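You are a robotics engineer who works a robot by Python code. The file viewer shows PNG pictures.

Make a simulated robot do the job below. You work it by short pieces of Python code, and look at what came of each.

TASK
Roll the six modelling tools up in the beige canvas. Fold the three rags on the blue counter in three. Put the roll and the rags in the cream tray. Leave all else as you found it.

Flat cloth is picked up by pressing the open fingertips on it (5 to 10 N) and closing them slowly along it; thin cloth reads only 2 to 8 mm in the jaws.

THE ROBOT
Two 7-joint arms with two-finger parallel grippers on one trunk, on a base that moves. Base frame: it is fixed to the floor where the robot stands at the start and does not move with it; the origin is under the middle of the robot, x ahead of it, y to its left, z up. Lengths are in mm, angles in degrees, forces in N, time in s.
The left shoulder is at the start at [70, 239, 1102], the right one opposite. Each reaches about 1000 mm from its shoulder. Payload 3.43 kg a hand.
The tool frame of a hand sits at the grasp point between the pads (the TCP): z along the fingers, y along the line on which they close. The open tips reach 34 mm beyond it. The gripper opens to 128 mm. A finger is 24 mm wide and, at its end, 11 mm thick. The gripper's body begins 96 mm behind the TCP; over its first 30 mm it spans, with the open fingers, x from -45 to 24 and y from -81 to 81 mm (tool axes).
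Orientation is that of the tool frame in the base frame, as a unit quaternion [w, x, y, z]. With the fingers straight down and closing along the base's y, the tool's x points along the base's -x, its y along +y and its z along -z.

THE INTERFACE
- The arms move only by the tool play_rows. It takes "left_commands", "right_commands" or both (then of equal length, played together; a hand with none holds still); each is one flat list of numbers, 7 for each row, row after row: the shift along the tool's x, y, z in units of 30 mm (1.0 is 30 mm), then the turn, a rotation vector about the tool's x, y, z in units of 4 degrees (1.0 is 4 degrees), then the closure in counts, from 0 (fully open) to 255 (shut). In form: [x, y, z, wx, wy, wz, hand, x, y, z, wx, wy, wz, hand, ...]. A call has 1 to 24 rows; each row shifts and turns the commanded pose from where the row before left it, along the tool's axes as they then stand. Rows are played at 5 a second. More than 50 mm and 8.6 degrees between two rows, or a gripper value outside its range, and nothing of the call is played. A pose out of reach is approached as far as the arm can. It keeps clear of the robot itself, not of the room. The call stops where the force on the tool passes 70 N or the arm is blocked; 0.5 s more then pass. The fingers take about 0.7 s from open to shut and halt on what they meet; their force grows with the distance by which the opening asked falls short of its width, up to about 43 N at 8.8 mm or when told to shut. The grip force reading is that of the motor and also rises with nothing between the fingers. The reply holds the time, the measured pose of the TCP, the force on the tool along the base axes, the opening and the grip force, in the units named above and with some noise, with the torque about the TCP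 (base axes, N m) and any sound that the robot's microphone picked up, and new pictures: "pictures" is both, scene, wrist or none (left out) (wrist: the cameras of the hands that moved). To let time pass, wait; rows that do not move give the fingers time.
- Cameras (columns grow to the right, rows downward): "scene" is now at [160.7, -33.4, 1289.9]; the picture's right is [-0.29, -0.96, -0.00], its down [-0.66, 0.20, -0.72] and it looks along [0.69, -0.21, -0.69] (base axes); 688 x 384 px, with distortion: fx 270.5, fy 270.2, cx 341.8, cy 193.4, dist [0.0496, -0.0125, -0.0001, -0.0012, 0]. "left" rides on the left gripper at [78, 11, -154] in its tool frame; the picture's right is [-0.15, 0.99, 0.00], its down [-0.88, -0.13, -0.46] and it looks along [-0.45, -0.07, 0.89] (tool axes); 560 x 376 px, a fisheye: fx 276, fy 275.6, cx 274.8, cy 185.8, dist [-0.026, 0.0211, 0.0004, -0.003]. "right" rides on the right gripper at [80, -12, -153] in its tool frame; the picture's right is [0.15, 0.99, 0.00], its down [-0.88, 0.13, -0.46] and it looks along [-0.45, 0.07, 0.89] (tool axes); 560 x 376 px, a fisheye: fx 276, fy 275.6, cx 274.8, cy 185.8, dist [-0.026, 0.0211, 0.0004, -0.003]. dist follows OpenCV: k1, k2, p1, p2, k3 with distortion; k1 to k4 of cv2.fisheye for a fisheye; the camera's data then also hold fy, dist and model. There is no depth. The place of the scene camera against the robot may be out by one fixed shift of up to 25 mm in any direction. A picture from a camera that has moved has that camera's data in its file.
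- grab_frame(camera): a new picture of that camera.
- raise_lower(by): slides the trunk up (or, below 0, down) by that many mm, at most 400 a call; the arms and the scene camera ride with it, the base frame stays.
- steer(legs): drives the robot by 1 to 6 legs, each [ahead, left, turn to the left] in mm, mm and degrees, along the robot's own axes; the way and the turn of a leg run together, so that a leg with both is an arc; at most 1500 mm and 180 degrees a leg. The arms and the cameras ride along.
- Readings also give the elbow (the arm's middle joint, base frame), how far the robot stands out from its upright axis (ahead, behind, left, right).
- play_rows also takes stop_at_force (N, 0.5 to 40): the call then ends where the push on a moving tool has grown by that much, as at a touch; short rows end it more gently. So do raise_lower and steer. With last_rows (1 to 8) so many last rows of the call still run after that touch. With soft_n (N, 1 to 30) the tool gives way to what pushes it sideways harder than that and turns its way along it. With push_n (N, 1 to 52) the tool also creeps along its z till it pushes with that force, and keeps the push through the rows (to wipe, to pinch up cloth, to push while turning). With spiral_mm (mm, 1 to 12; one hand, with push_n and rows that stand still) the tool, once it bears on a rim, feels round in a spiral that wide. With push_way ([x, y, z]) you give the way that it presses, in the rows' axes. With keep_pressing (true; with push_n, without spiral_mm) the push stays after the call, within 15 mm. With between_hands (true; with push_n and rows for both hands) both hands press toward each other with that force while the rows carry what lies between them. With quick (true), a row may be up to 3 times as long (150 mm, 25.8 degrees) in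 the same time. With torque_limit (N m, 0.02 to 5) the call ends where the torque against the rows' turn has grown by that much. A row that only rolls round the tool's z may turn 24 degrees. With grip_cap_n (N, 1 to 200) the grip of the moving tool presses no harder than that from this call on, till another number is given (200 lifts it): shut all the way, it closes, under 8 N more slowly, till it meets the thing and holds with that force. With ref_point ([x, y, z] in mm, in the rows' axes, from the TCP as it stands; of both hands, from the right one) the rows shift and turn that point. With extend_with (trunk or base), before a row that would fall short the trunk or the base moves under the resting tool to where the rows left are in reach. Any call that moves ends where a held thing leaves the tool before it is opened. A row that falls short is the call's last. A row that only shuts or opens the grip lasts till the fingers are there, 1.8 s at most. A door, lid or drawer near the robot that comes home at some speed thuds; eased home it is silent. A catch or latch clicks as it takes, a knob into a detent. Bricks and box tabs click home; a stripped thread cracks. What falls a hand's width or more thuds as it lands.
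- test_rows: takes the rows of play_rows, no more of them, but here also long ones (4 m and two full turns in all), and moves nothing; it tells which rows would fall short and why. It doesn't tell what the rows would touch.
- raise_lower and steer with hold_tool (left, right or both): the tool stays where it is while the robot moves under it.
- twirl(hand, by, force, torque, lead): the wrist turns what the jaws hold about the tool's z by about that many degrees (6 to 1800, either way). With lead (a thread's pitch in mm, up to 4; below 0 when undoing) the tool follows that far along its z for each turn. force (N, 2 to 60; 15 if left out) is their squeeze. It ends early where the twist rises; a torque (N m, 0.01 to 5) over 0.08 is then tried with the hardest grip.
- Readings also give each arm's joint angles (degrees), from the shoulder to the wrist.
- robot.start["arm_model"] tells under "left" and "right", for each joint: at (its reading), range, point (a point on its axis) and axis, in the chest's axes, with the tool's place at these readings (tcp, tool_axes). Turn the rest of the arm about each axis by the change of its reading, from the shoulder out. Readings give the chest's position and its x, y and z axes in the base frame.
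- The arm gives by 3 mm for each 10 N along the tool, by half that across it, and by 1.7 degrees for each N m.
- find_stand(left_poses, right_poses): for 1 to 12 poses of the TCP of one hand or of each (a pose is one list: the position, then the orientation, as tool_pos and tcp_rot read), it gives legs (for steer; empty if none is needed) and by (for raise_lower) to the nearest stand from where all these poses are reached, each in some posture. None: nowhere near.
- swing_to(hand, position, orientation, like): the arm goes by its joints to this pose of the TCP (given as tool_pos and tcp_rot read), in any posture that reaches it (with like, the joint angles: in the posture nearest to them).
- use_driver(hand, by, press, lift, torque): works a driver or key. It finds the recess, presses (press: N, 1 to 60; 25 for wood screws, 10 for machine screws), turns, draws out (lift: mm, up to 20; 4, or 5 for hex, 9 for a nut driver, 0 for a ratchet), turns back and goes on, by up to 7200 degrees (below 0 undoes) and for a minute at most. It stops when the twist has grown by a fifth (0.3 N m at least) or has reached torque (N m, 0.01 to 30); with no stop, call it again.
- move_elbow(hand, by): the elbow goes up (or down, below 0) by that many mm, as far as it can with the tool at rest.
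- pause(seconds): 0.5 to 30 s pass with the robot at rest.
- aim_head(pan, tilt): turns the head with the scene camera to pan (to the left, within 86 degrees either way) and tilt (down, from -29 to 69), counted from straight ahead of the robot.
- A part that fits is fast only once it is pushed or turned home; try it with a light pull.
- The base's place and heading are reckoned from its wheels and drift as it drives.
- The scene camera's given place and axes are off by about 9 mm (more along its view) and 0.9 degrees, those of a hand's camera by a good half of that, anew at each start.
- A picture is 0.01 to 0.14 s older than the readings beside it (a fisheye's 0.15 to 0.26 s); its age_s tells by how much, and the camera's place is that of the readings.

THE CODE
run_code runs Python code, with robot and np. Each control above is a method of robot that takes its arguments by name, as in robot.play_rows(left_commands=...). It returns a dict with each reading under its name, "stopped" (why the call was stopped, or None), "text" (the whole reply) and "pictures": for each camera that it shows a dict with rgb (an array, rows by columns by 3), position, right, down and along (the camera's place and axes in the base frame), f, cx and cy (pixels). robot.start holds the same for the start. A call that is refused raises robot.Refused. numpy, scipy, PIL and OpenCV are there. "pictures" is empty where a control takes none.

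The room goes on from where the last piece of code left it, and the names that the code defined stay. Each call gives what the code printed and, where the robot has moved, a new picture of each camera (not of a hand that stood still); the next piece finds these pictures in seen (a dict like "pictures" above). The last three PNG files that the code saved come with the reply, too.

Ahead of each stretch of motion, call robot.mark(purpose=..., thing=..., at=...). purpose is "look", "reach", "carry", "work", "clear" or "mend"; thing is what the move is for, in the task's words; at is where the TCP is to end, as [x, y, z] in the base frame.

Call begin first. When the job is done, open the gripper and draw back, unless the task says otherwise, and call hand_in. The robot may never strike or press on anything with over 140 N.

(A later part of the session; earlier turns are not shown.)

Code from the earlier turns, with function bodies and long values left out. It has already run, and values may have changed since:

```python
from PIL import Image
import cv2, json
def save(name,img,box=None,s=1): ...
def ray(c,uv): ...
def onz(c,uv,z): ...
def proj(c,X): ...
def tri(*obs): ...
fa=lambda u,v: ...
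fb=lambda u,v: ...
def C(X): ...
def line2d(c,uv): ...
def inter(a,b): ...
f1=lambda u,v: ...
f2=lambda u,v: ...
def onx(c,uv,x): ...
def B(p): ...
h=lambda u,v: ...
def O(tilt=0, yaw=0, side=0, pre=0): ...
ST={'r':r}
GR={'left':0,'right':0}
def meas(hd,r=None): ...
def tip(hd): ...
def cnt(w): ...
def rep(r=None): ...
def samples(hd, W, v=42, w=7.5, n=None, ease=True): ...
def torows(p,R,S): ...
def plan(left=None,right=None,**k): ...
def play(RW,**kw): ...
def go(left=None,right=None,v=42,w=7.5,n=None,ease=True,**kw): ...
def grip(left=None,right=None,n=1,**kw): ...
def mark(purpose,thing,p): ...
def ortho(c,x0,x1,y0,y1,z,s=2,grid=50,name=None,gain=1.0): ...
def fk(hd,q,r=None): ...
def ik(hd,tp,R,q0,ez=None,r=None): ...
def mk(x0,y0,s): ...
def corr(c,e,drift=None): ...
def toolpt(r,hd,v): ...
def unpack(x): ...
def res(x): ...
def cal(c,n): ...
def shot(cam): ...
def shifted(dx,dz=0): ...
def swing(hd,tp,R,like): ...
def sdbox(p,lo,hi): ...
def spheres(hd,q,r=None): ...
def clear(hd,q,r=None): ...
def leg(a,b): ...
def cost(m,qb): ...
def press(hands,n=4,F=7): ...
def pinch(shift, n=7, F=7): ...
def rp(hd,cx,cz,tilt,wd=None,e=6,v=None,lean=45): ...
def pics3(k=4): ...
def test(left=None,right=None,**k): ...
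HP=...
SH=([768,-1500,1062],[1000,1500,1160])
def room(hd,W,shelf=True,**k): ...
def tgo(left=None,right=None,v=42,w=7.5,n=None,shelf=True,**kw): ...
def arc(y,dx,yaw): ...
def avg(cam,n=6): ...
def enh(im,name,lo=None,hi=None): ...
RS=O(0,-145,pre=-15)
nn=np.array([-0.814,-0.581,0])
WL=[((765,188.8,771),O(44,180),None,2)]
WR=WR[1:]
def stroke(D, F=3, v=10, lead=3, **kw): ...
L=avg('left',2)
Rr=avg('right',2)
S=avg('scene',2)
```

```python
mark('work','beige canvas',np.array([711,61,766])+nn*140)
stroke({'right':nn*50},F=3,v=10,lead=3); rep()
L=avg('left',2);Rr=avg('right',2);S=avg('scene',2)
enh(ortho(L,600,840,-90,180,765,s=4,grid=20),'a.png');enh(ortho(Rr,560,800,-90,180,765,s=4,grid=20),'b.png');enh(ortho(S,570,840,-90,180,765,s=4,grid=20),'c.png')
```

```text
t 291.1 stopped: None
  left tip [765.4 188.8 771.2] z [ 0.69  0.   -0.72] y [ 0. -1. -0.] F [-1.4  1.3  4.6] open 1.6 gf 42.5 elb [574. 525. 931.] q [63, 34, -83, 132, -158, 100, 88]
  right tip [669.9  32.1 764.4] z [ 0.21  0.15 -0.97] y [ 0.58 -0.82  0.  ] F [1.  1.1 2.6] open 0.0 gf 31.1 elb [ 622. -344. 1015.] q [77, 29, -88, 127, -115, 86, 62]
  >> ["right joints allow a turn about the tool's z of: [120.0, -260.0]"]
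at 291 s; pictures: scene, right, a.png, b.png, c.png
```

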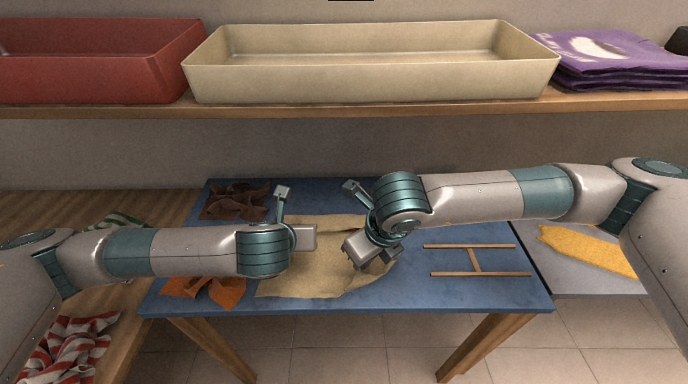

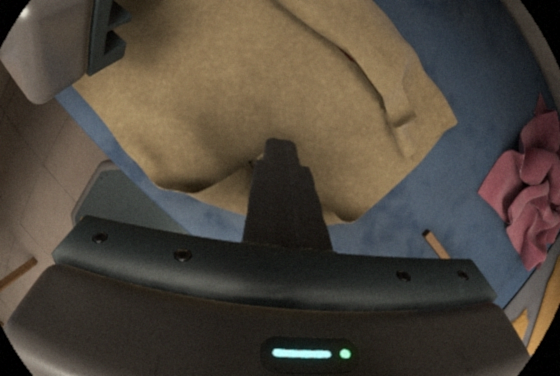

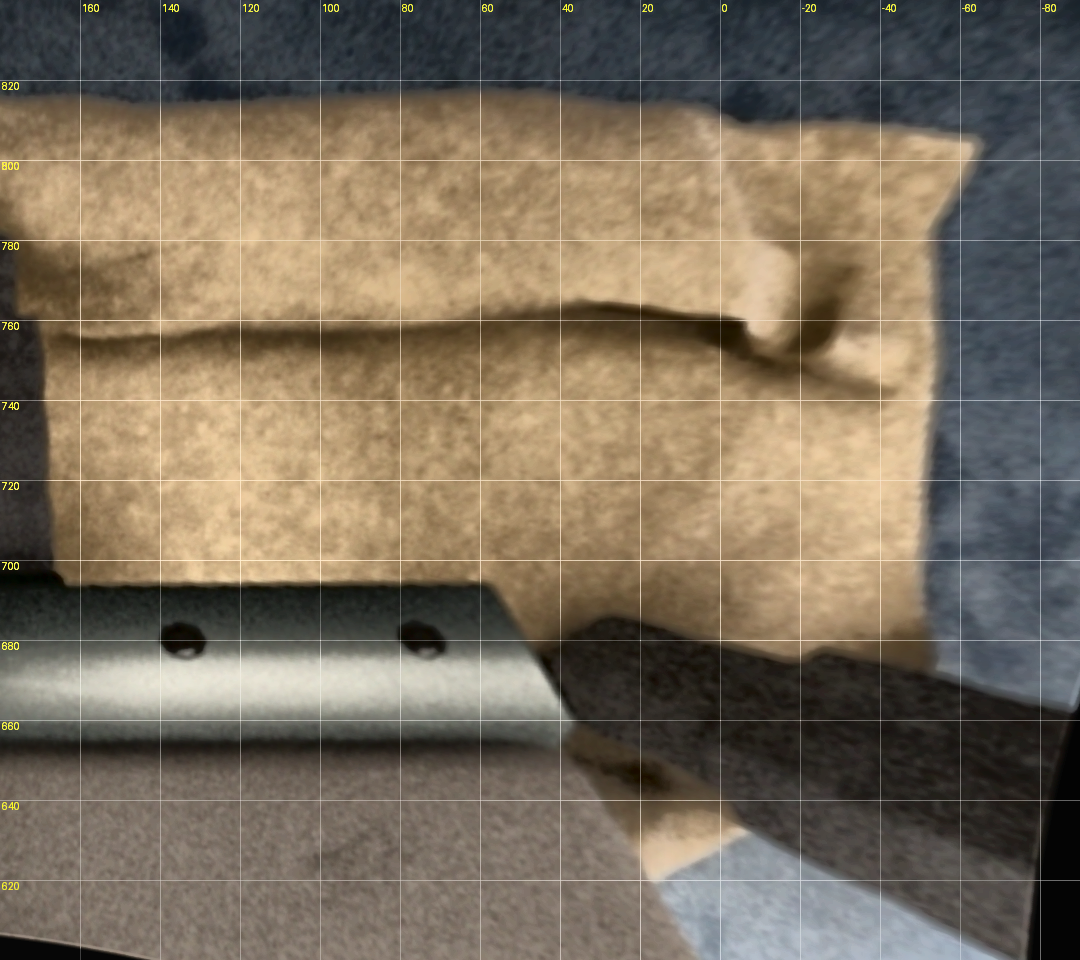

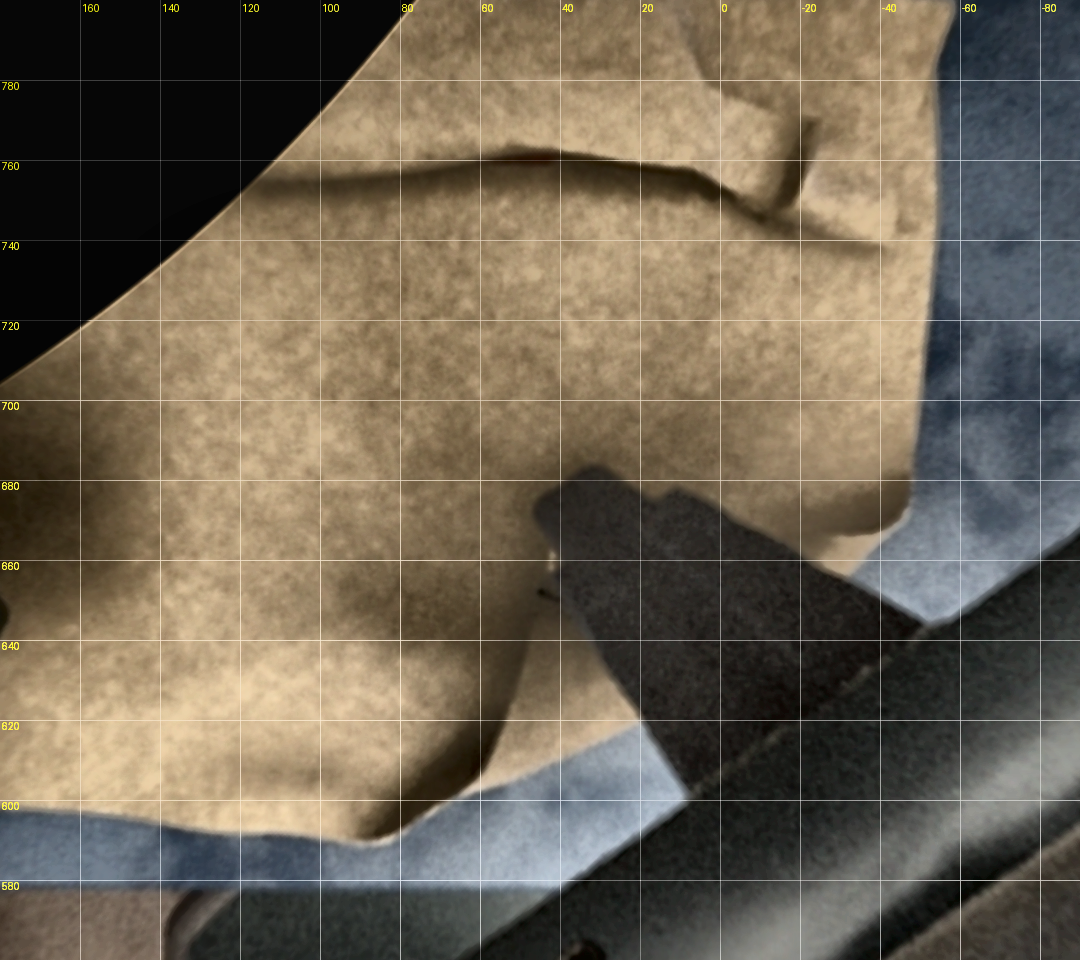

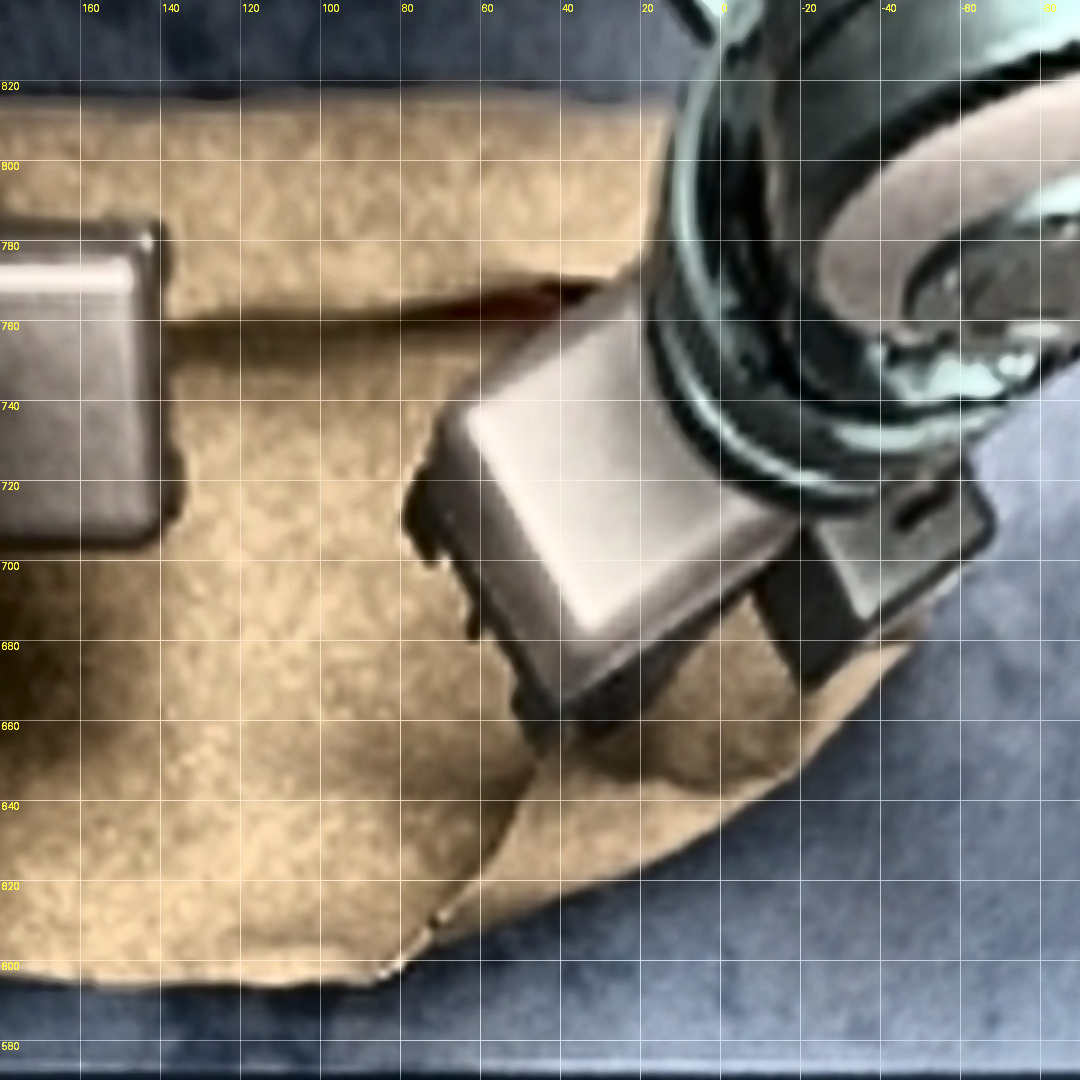

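```python
stroke({'right':np.array([-64,-63,0])},F=3,v=11,lead=0); rep()
L=avg('left',2);Rr=avg('right',2);S=avg('scene',2)
enh(ortho(Rr,560,830,-110,180,765,s=4,grid=20),'b.png');enh(ortho(S,550,840,-110,280,765,s=3,grid=20),'c.png')
```

```text
t 293.6 stopped: None
  left tip [765.3 188.6 771.2] z [ 0.69  0.   -0.72] y [ 0. -1. -0.] F [-1.1  1.3  3.8] open 1.6 gf 43.0 elb [574. 525. 931.] q [63, 34, -83, 132, -158, 100, 88]
  right tip [605.5 -30.6 764.5] z [ 0.21  0.15 -0.97] y [ 0.58 -0.82  0.  ] F [1.  2.  3.8] open 0.0 gf 31.0 elb [ 585. -406. 1009.] q [75, 38, -88, 141, -117, 88, 67]
  >> ["right joints allow a turn about the tool's z of: [120.0, -270.0]"]
at 294 s; pictures: scene, right, b.png, c.png
```

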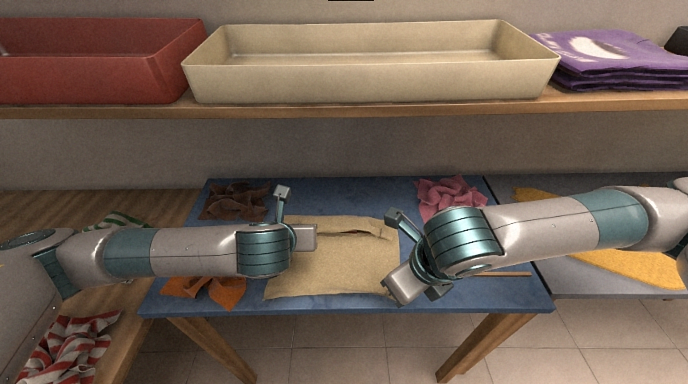

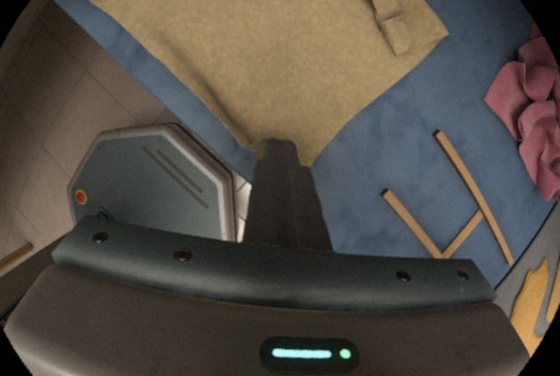

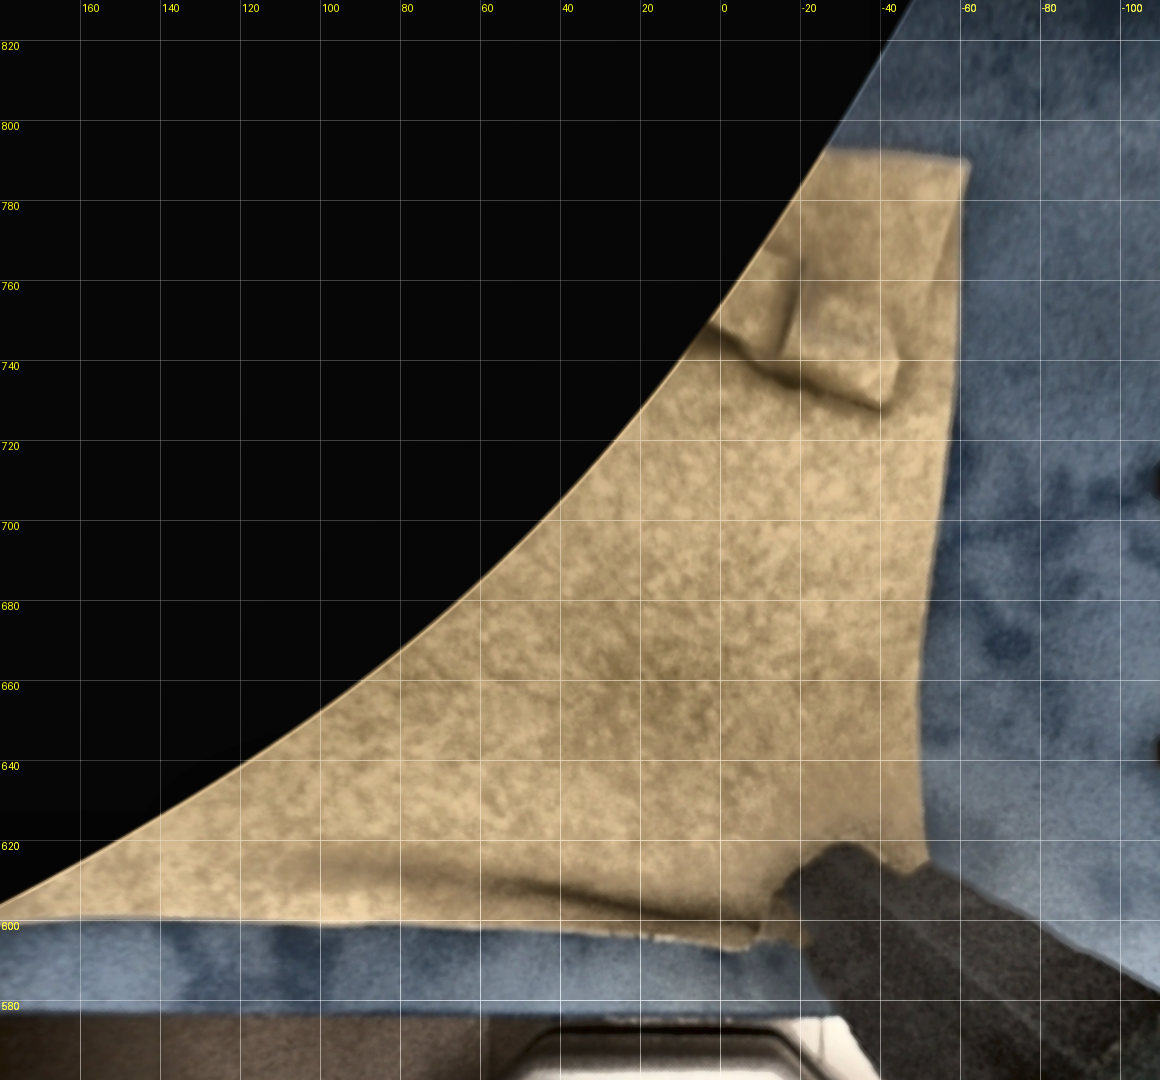

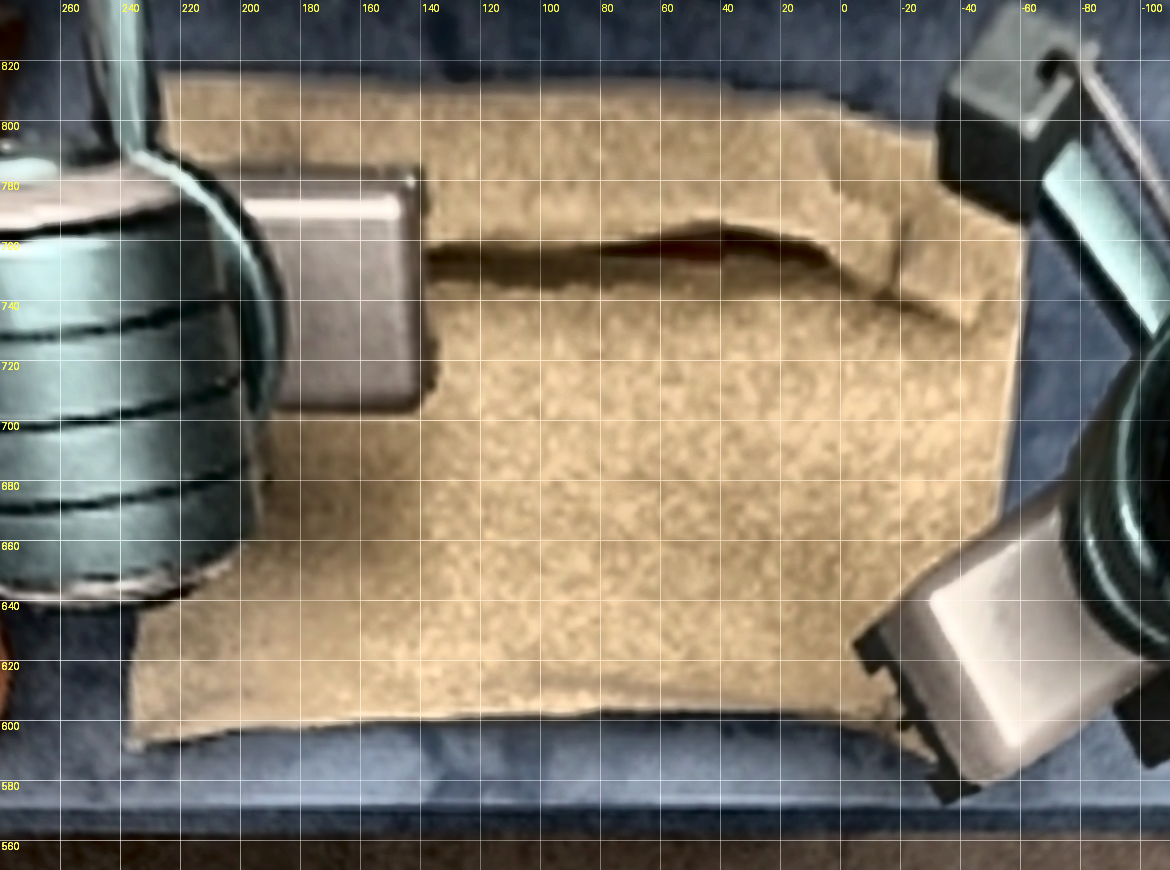

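```python
mark('reach','beige canvas',(613,209,766))
grip(left=16)
WL=[((742,192,800),O(36,180),24,16),((640,206,798),O(15,180),36),((613,209,778),O(12,180),36),((613,209,766),O(12,180),36,10)]
WR=[((606,-30,776),O(2,-150,pre=-12),4,6),((611,-24,779),O(12,-180),36),((611,-24,766),O(12,-180),36,10)]
print(room('left',WL),room('right',WR))
tgo(WL,WR); rep()
L=avg('left',2);Rr=avg('right',2);S=avg('scene',2)
enh(ortho(L,560,830,60,330,763,s=4,grid=20),'a.png');enh(ortho(Rr,560,830,-110,160,763,s=4,grid=20),'b.png');enh(ortho(S,550,840,-110,280,765,s=3,grid=20),'c.png')
```

```text
[ 69. 232.  65.] [112. 282. 111.]
t 296.7 stopped: None
  left tip [613.2 209.3 766.1] z [ 0.21  0.01 -0.98] y [ 0.   -1.   -0.01] F [-0.9  1.5  0.9] open 34.7 gf 0.0 elb [589. 542. 996.] q [73, 36, -84, 140, -115, 100, 100]
  right tip [611.5 -23.3 764.9] z [ 0.21  0.   -0.98] y [-0. -1. -0.] F [-0.4  0.4  0.9] open 36.3 gf 0.0 elb [ 616. -354. 1013.] q [77, 30, -89, 137, -114, 98, 105]
  >> ["left joints allow a turn about the tool's z of: [300.0, -80.0]", "right joints allow a turn about the tool's z of: [70.0, -300.0]"]
at 297 s; pictures: scene, right, left, a.png, b.png, c.png
```

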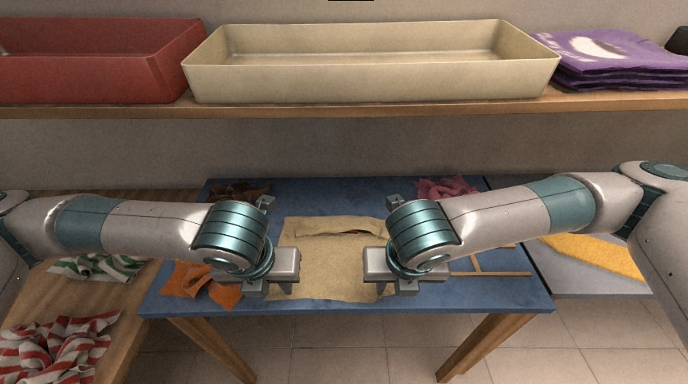

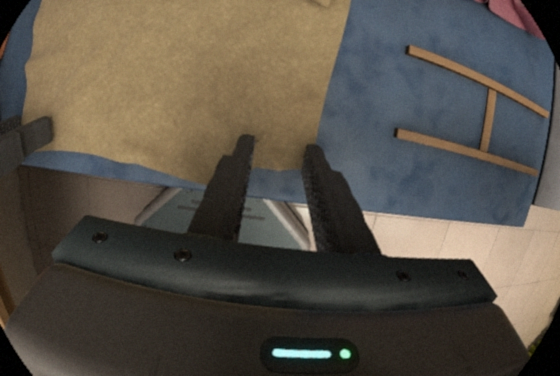

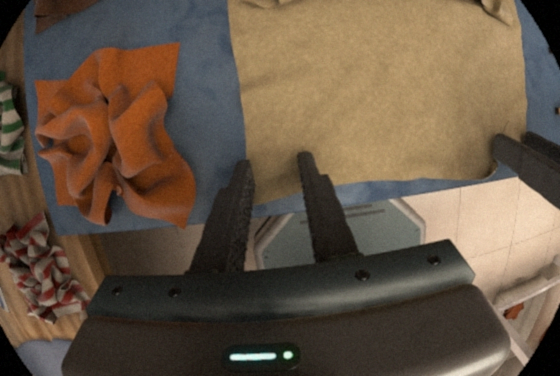

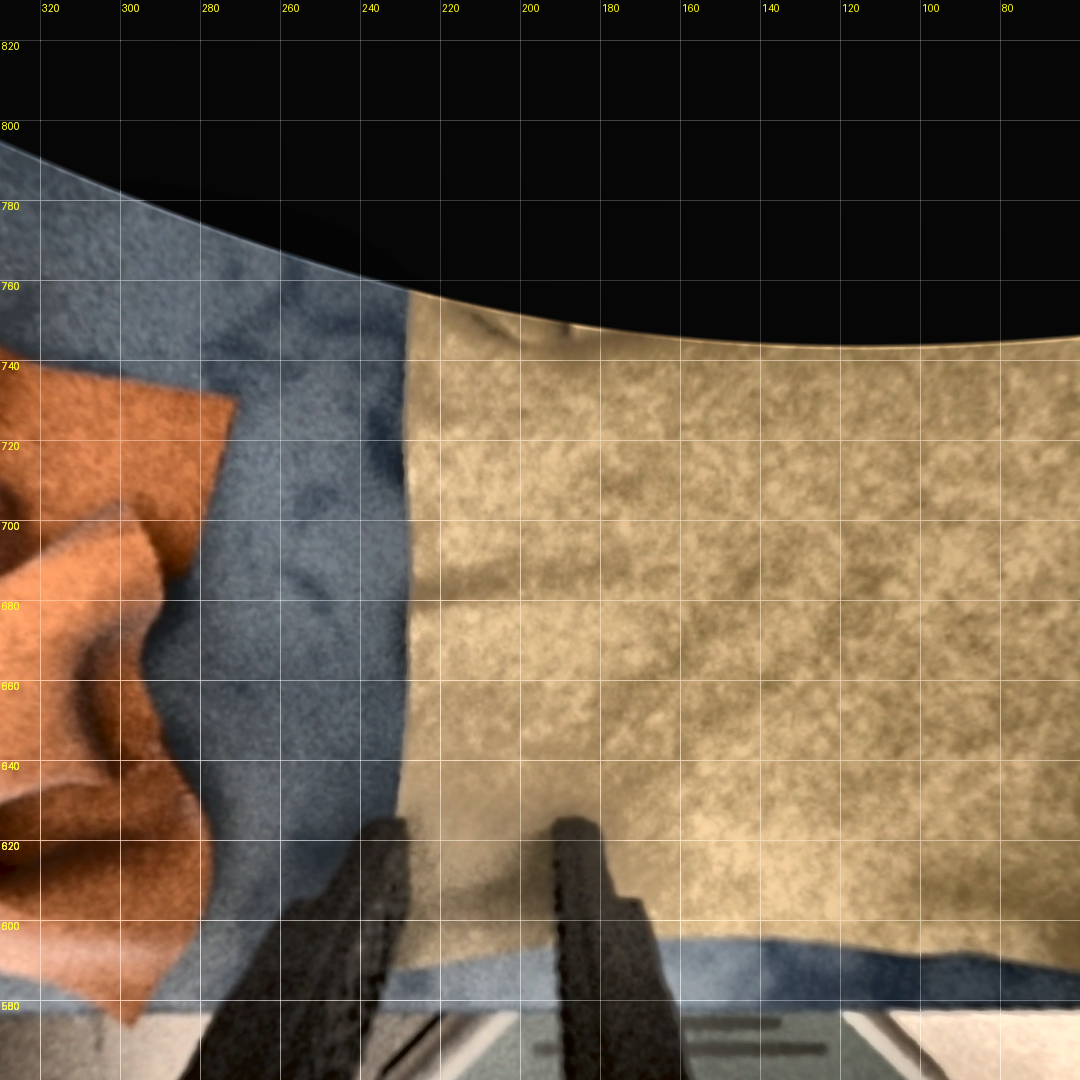

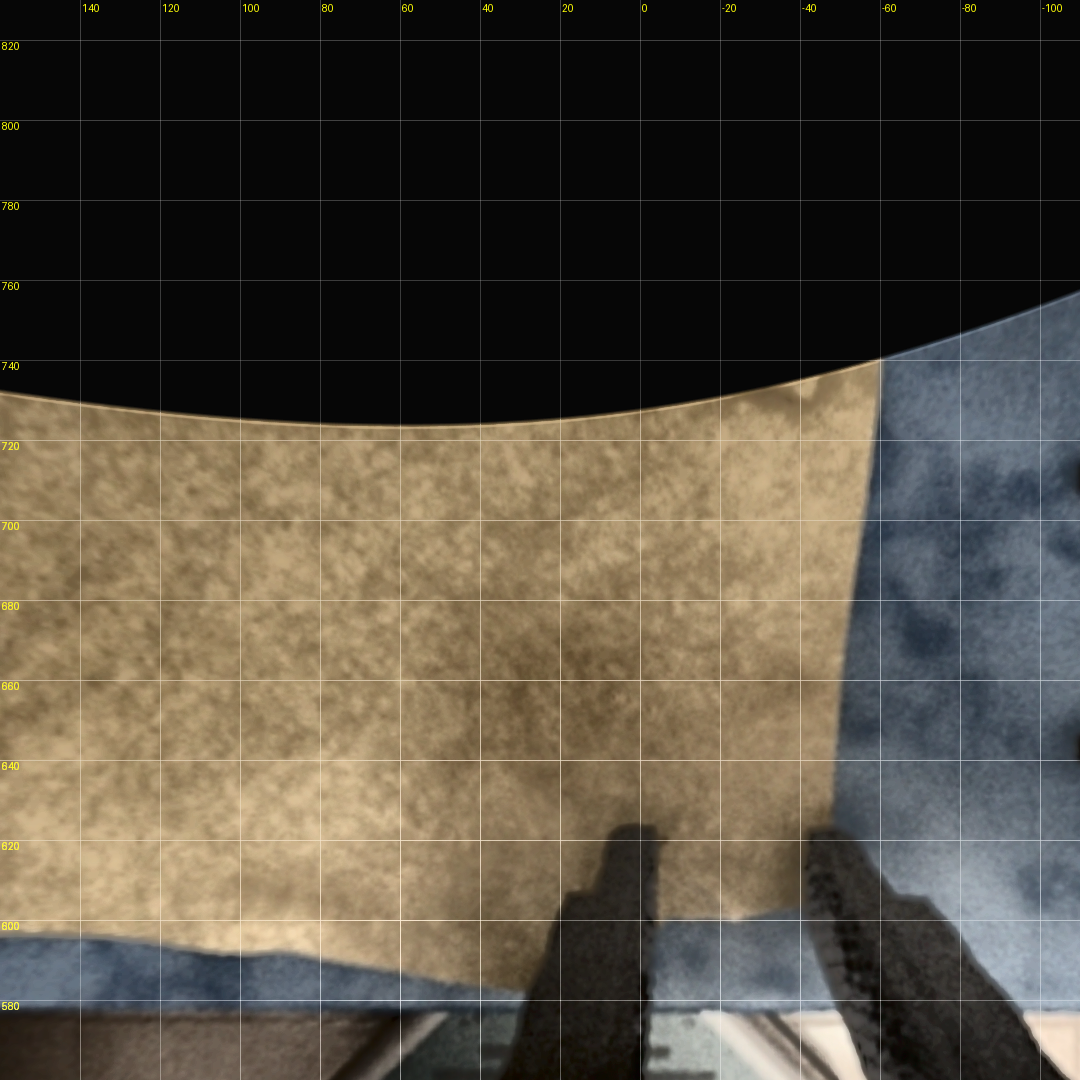

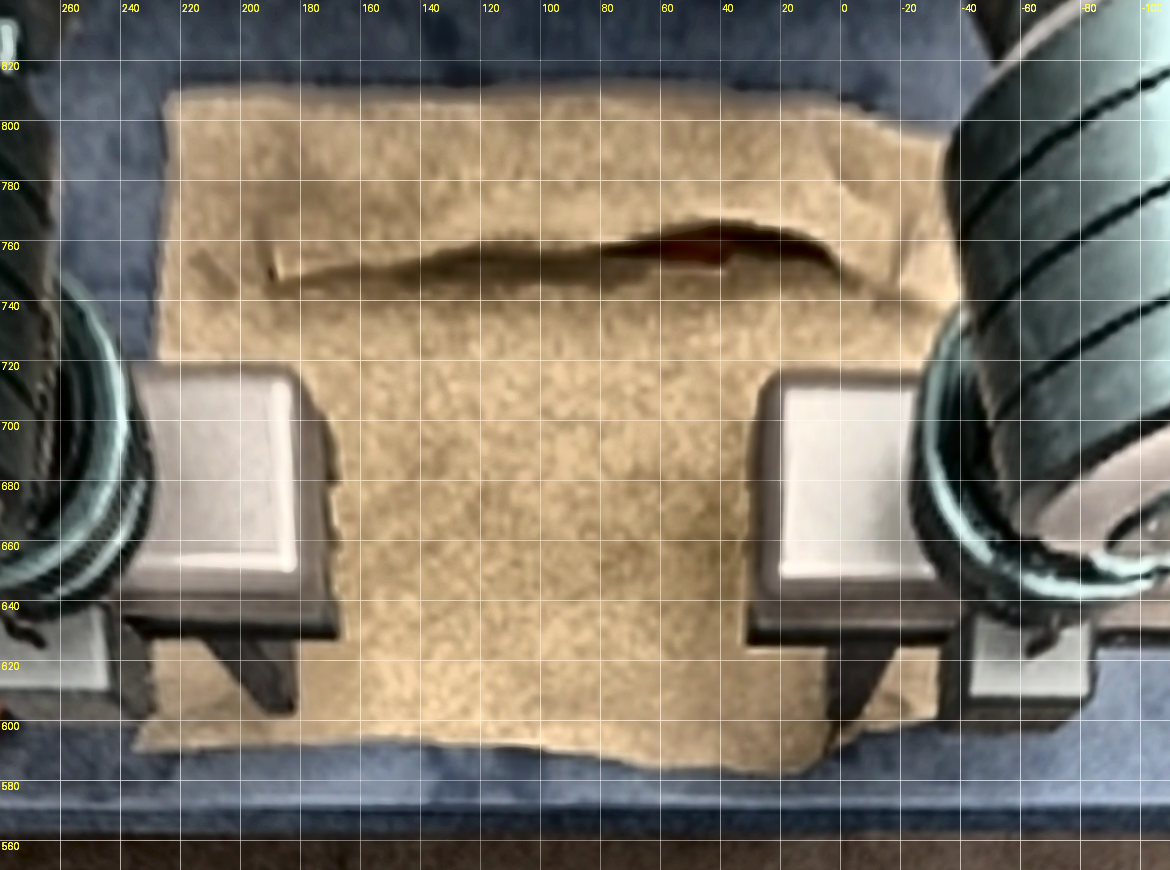

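```python
mark('work','beige canvas',(613,187,764))
go([((613,204,765),None,36,4)],[((618,-18,765),None,36,4)])
press(['left','right'],n=4,F=7)
pinch({'left':(0,-17,0),'right':(0,17,0)}); rep()
L=avg('left',2);Rr=avg('right',2);S=avg('scene',2)
save('a.png',L['rgb'],(130,30,450,260),3);save('b.png',Rr['rgb'],(130,30,450,260),3);enh(ortho(S,550,840,-110,280,765,s=3,grid=20),'c.png')
```

```text
t 301.2 stopped: None
  left tip [613.6 187.4 763.7] z [ 0.21  0.   -0.98] y [-0. -1. -0.] F [-0.4  2.4  5.4] open 2.0 gf 43.6 elb [601. 519. 990.] q [73, 33, -84, 138, -115, 101, 101]
  right tip [618.8  -2.4 763.7] z [ 0.21 -0.   -0.98] y [-0. -1.  0.] F [-0.9 -2.1  8.4] open 5.5 gf 6.4 elb [ 626. -333. 1010.] q [77, 27, -89, 134, -114, 98, 105]
  >> ["left joints allow a turn about the tool's z of: [300.0, -80.0]", "right joints allow a turn about the tool's z of: [70.0, -300.0]"]
at 301 s; pictures: scene, right, left, a.png, b.png, c.png
```

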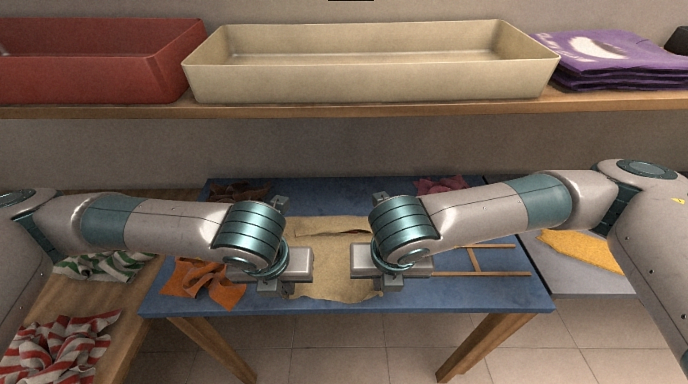

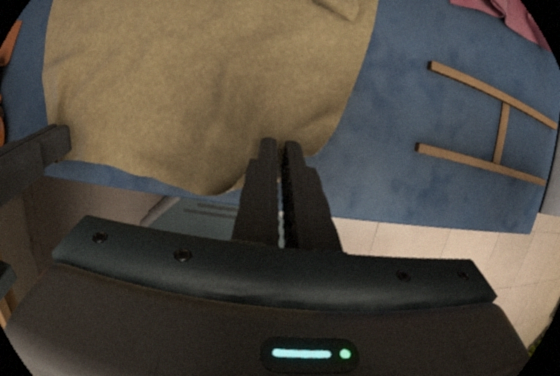

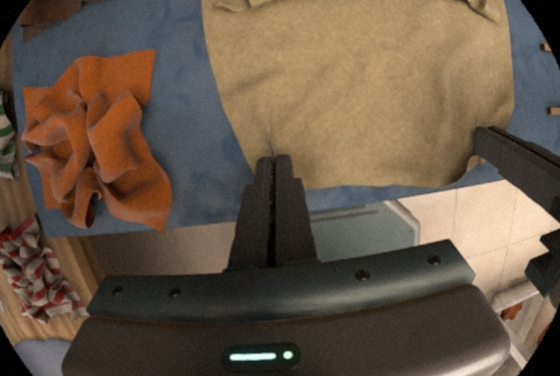

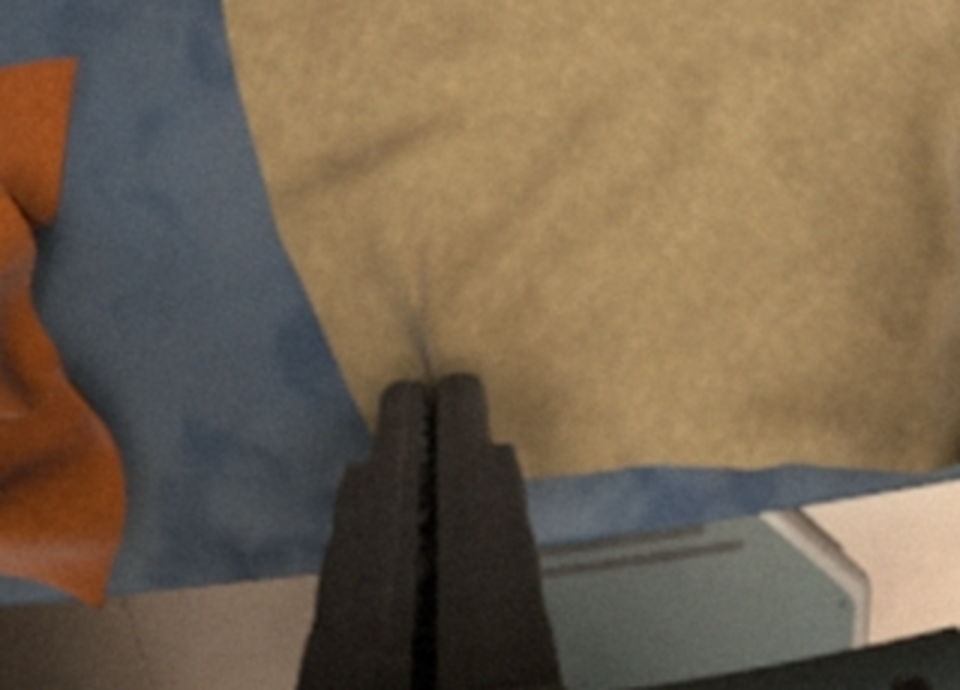

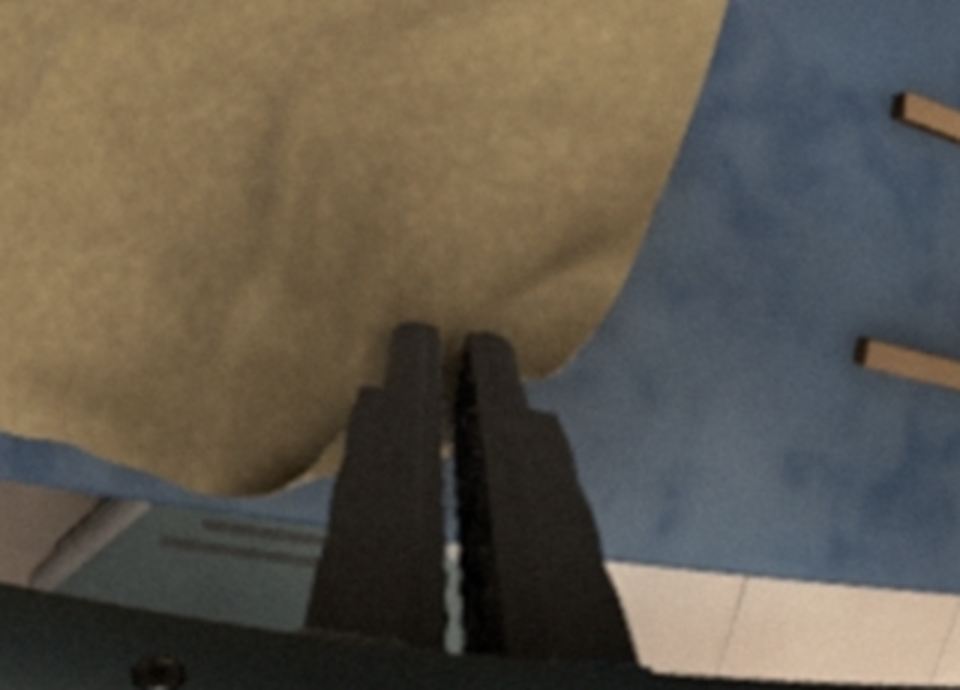

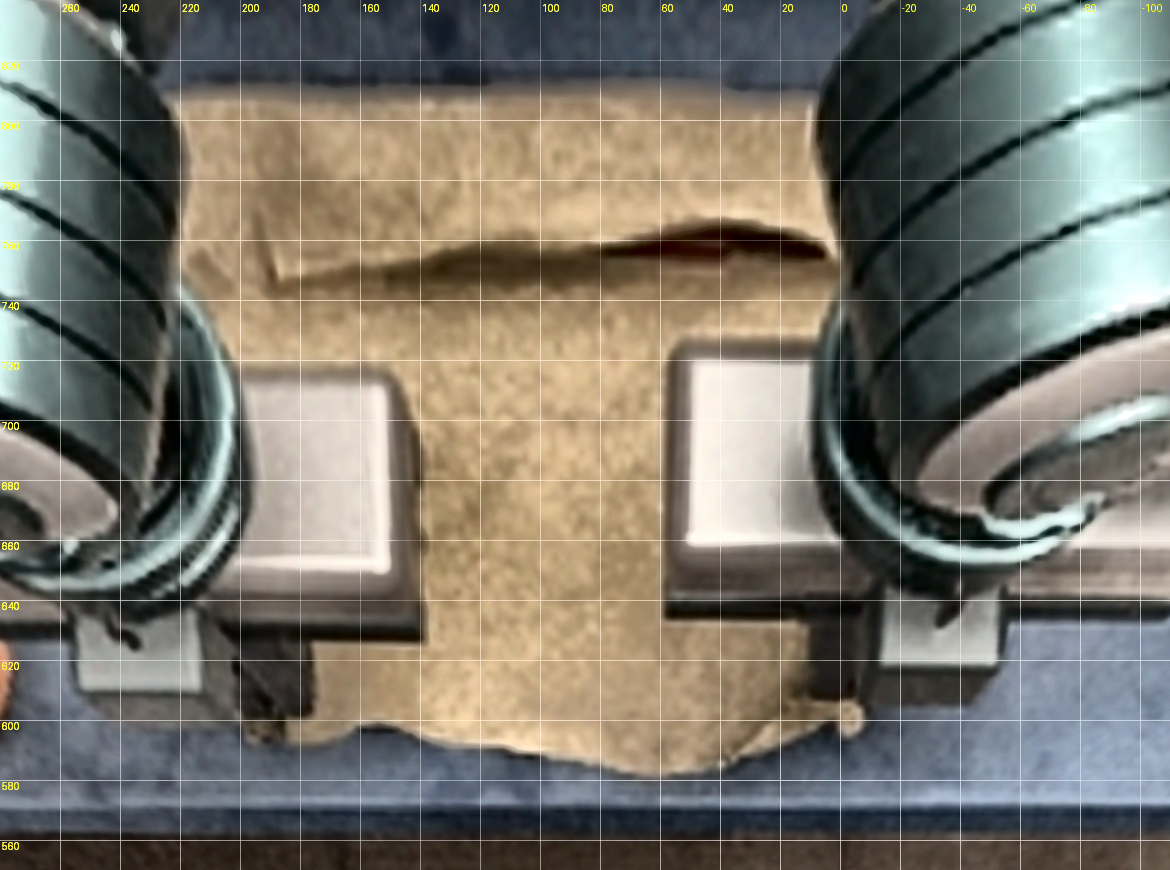

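```python
r=robot.pause(seconds=0.5); ST['r']=r; rep()
```

```text
t 301.7 stopped: None
  left tip [613.6 187.3 763.7] z [ 0.21  0.   -0.98] y [-0. -1. -0.] F [-0.2  2.1  5.2] open 2.0 gf 42.9 elb [601. 519. 990.] q [73, 33, -84, 138, -115, 101, 101]
  right tip [618.8  -2.3 763.7] z [ 0.21 -0.   -0.98] y [-0. -1.  0.] F [-1.  -2.1  8. ] open 5.5 gf 6.2 elb [ 626. -333. 1010.] q [77, 27, -89, 134, -114, 98, 105]
at 302 s; pictures: scene
```

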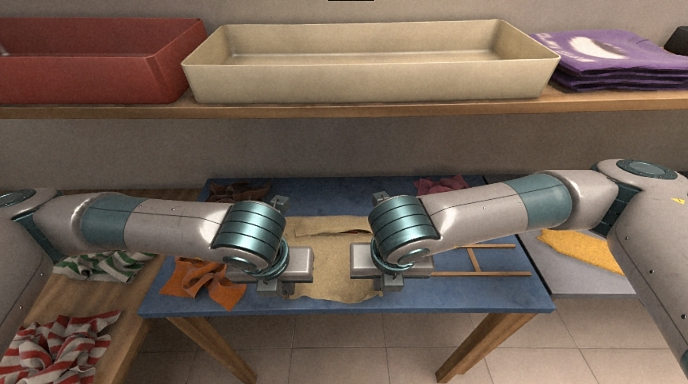

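```python
grip(right=0,n=2,grip_cap_n=200); rep()
```

```text
t 302.1 stopped: None
  left tip [613.6 187.3 763.7] z [ 0.21  0.   -0.98] y [-0. -1. -0.] F [-0.1  2.3  5. ] open 2.0 gf 43.0 elb [601. 519. 990.] q [73, 33, -84, 138, -115, 101, 101]
  right tip [618.8  -2.3 763.7] z [ 0.21 -0.   -0.98] y [-0. -1.  0.] F [-0.7 -2.3  7.9] open 5.5 gf 6.2 elb [ 626. -333. 1010.] q [77, 27, -89, 134, -114, 98, 105]
  >> ["right joints allow a turn about the tool's z of: [70.0, -300.0]"]
at 302 s; pictures: scene
```

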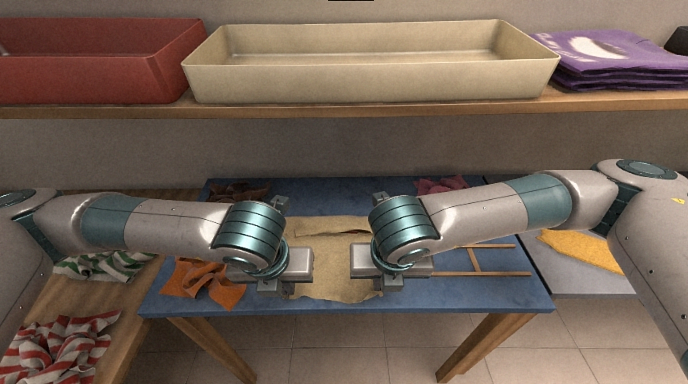

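```python
rw=np.zeros((3,7)); rw[:,6]=[cnt(9),255,255]
play({'right':rw}); rep()
```

```text
t 313.4 stopped: None
  left tip [613.6 187.4 763.7] z [ 0.21  0.   -0.98] y [-0. -1. -0.] F [-0.3  2.4  5.4] open 2.0 gf 43.1 elb [601. 519. 990.] q [73, 33, -84, 138, -115, 101, 101]
  right tip [619.1  -1.9 764.6] z [ 0.2  -0.   -0.98] y [-0. -1.  0.] F [-0.8  0.1  0.4] open 2.0 gf 13.8 elb [ 626. -333. 1010.] q [77, 27, -89, 134, -113, 98, 105]
  >> ["right joints allow a turn about the tool's z of: [70.0, -300.0]"]
at 313 s; pictures: scene, right
```

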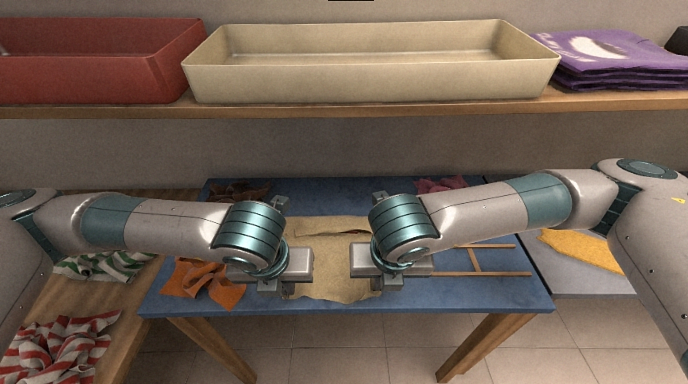

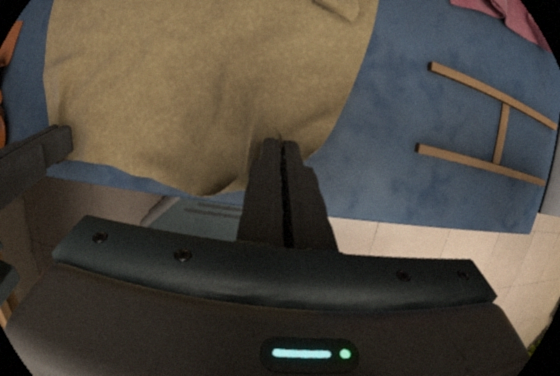

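```python
def arc2(y,dx,yaw):
    P=[(624,784,14,14),(668,822,24,24),(728,842,35,26),(795,830,43,26),(850,803,44,22),(884,784,44,12),(896,775,44,8)]
    return [((x+(dx if i>3 else -dx),y,z),O(t,yaw),None,v) for i,(x,z,t,v) in enumerate(P)]
WL=arc2(188,1,180); WR=arc2(-3,-4,-180)
print(room('left',WL),room('right',WR))
mark('work','beige canvas',WL[-1][0])
tgo(WL,WR); rep()
L=avg('left',2);Rr=avg('right',2);S=avg('scene',2)
enh(ortho(L,700,940,-80,260,765,s=3.2,grid=20),'a.png');enh(ortho(Rr,700,940,-100,240,765,s=3.2,grid=20),'b.png');enh(ortho(S,680,960,-110,280,765,s=3,grid=20),'c.png')
```

```text
[ 25. 106.  55.] [ 25. 111.  55.]
t 317.7 stopped: None
  left tip [897.  187.3 773.6] z [ 0.7   0.   -0.72] y [ 0. -1. -0.] F [-1.9  2.4  1.5] open 2.0 gf 43.3 elb [ 612.  509. 1010.] q [77, 32, -93, 110, -149, 79, 86]
  right tip [891.7  -2.9 772.3] z [ 0.7   0.   -0.72] y [-0.   -1.   -0.01] F [-0.5  0.2  1. ] open 2.0 gf 14.1 elb [ 628. -330. 1017.] q [78, 27, -96, 109, -148, 80, 90]
  >> ["left joints allow a turn about the tool's z of: [300.0, -120.0]", "right joints allow a turn about the tool's z of: [110.0, -300.0]"]
at 318 s; pictures: scene, right, left, a.png, b.png, c.png
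```

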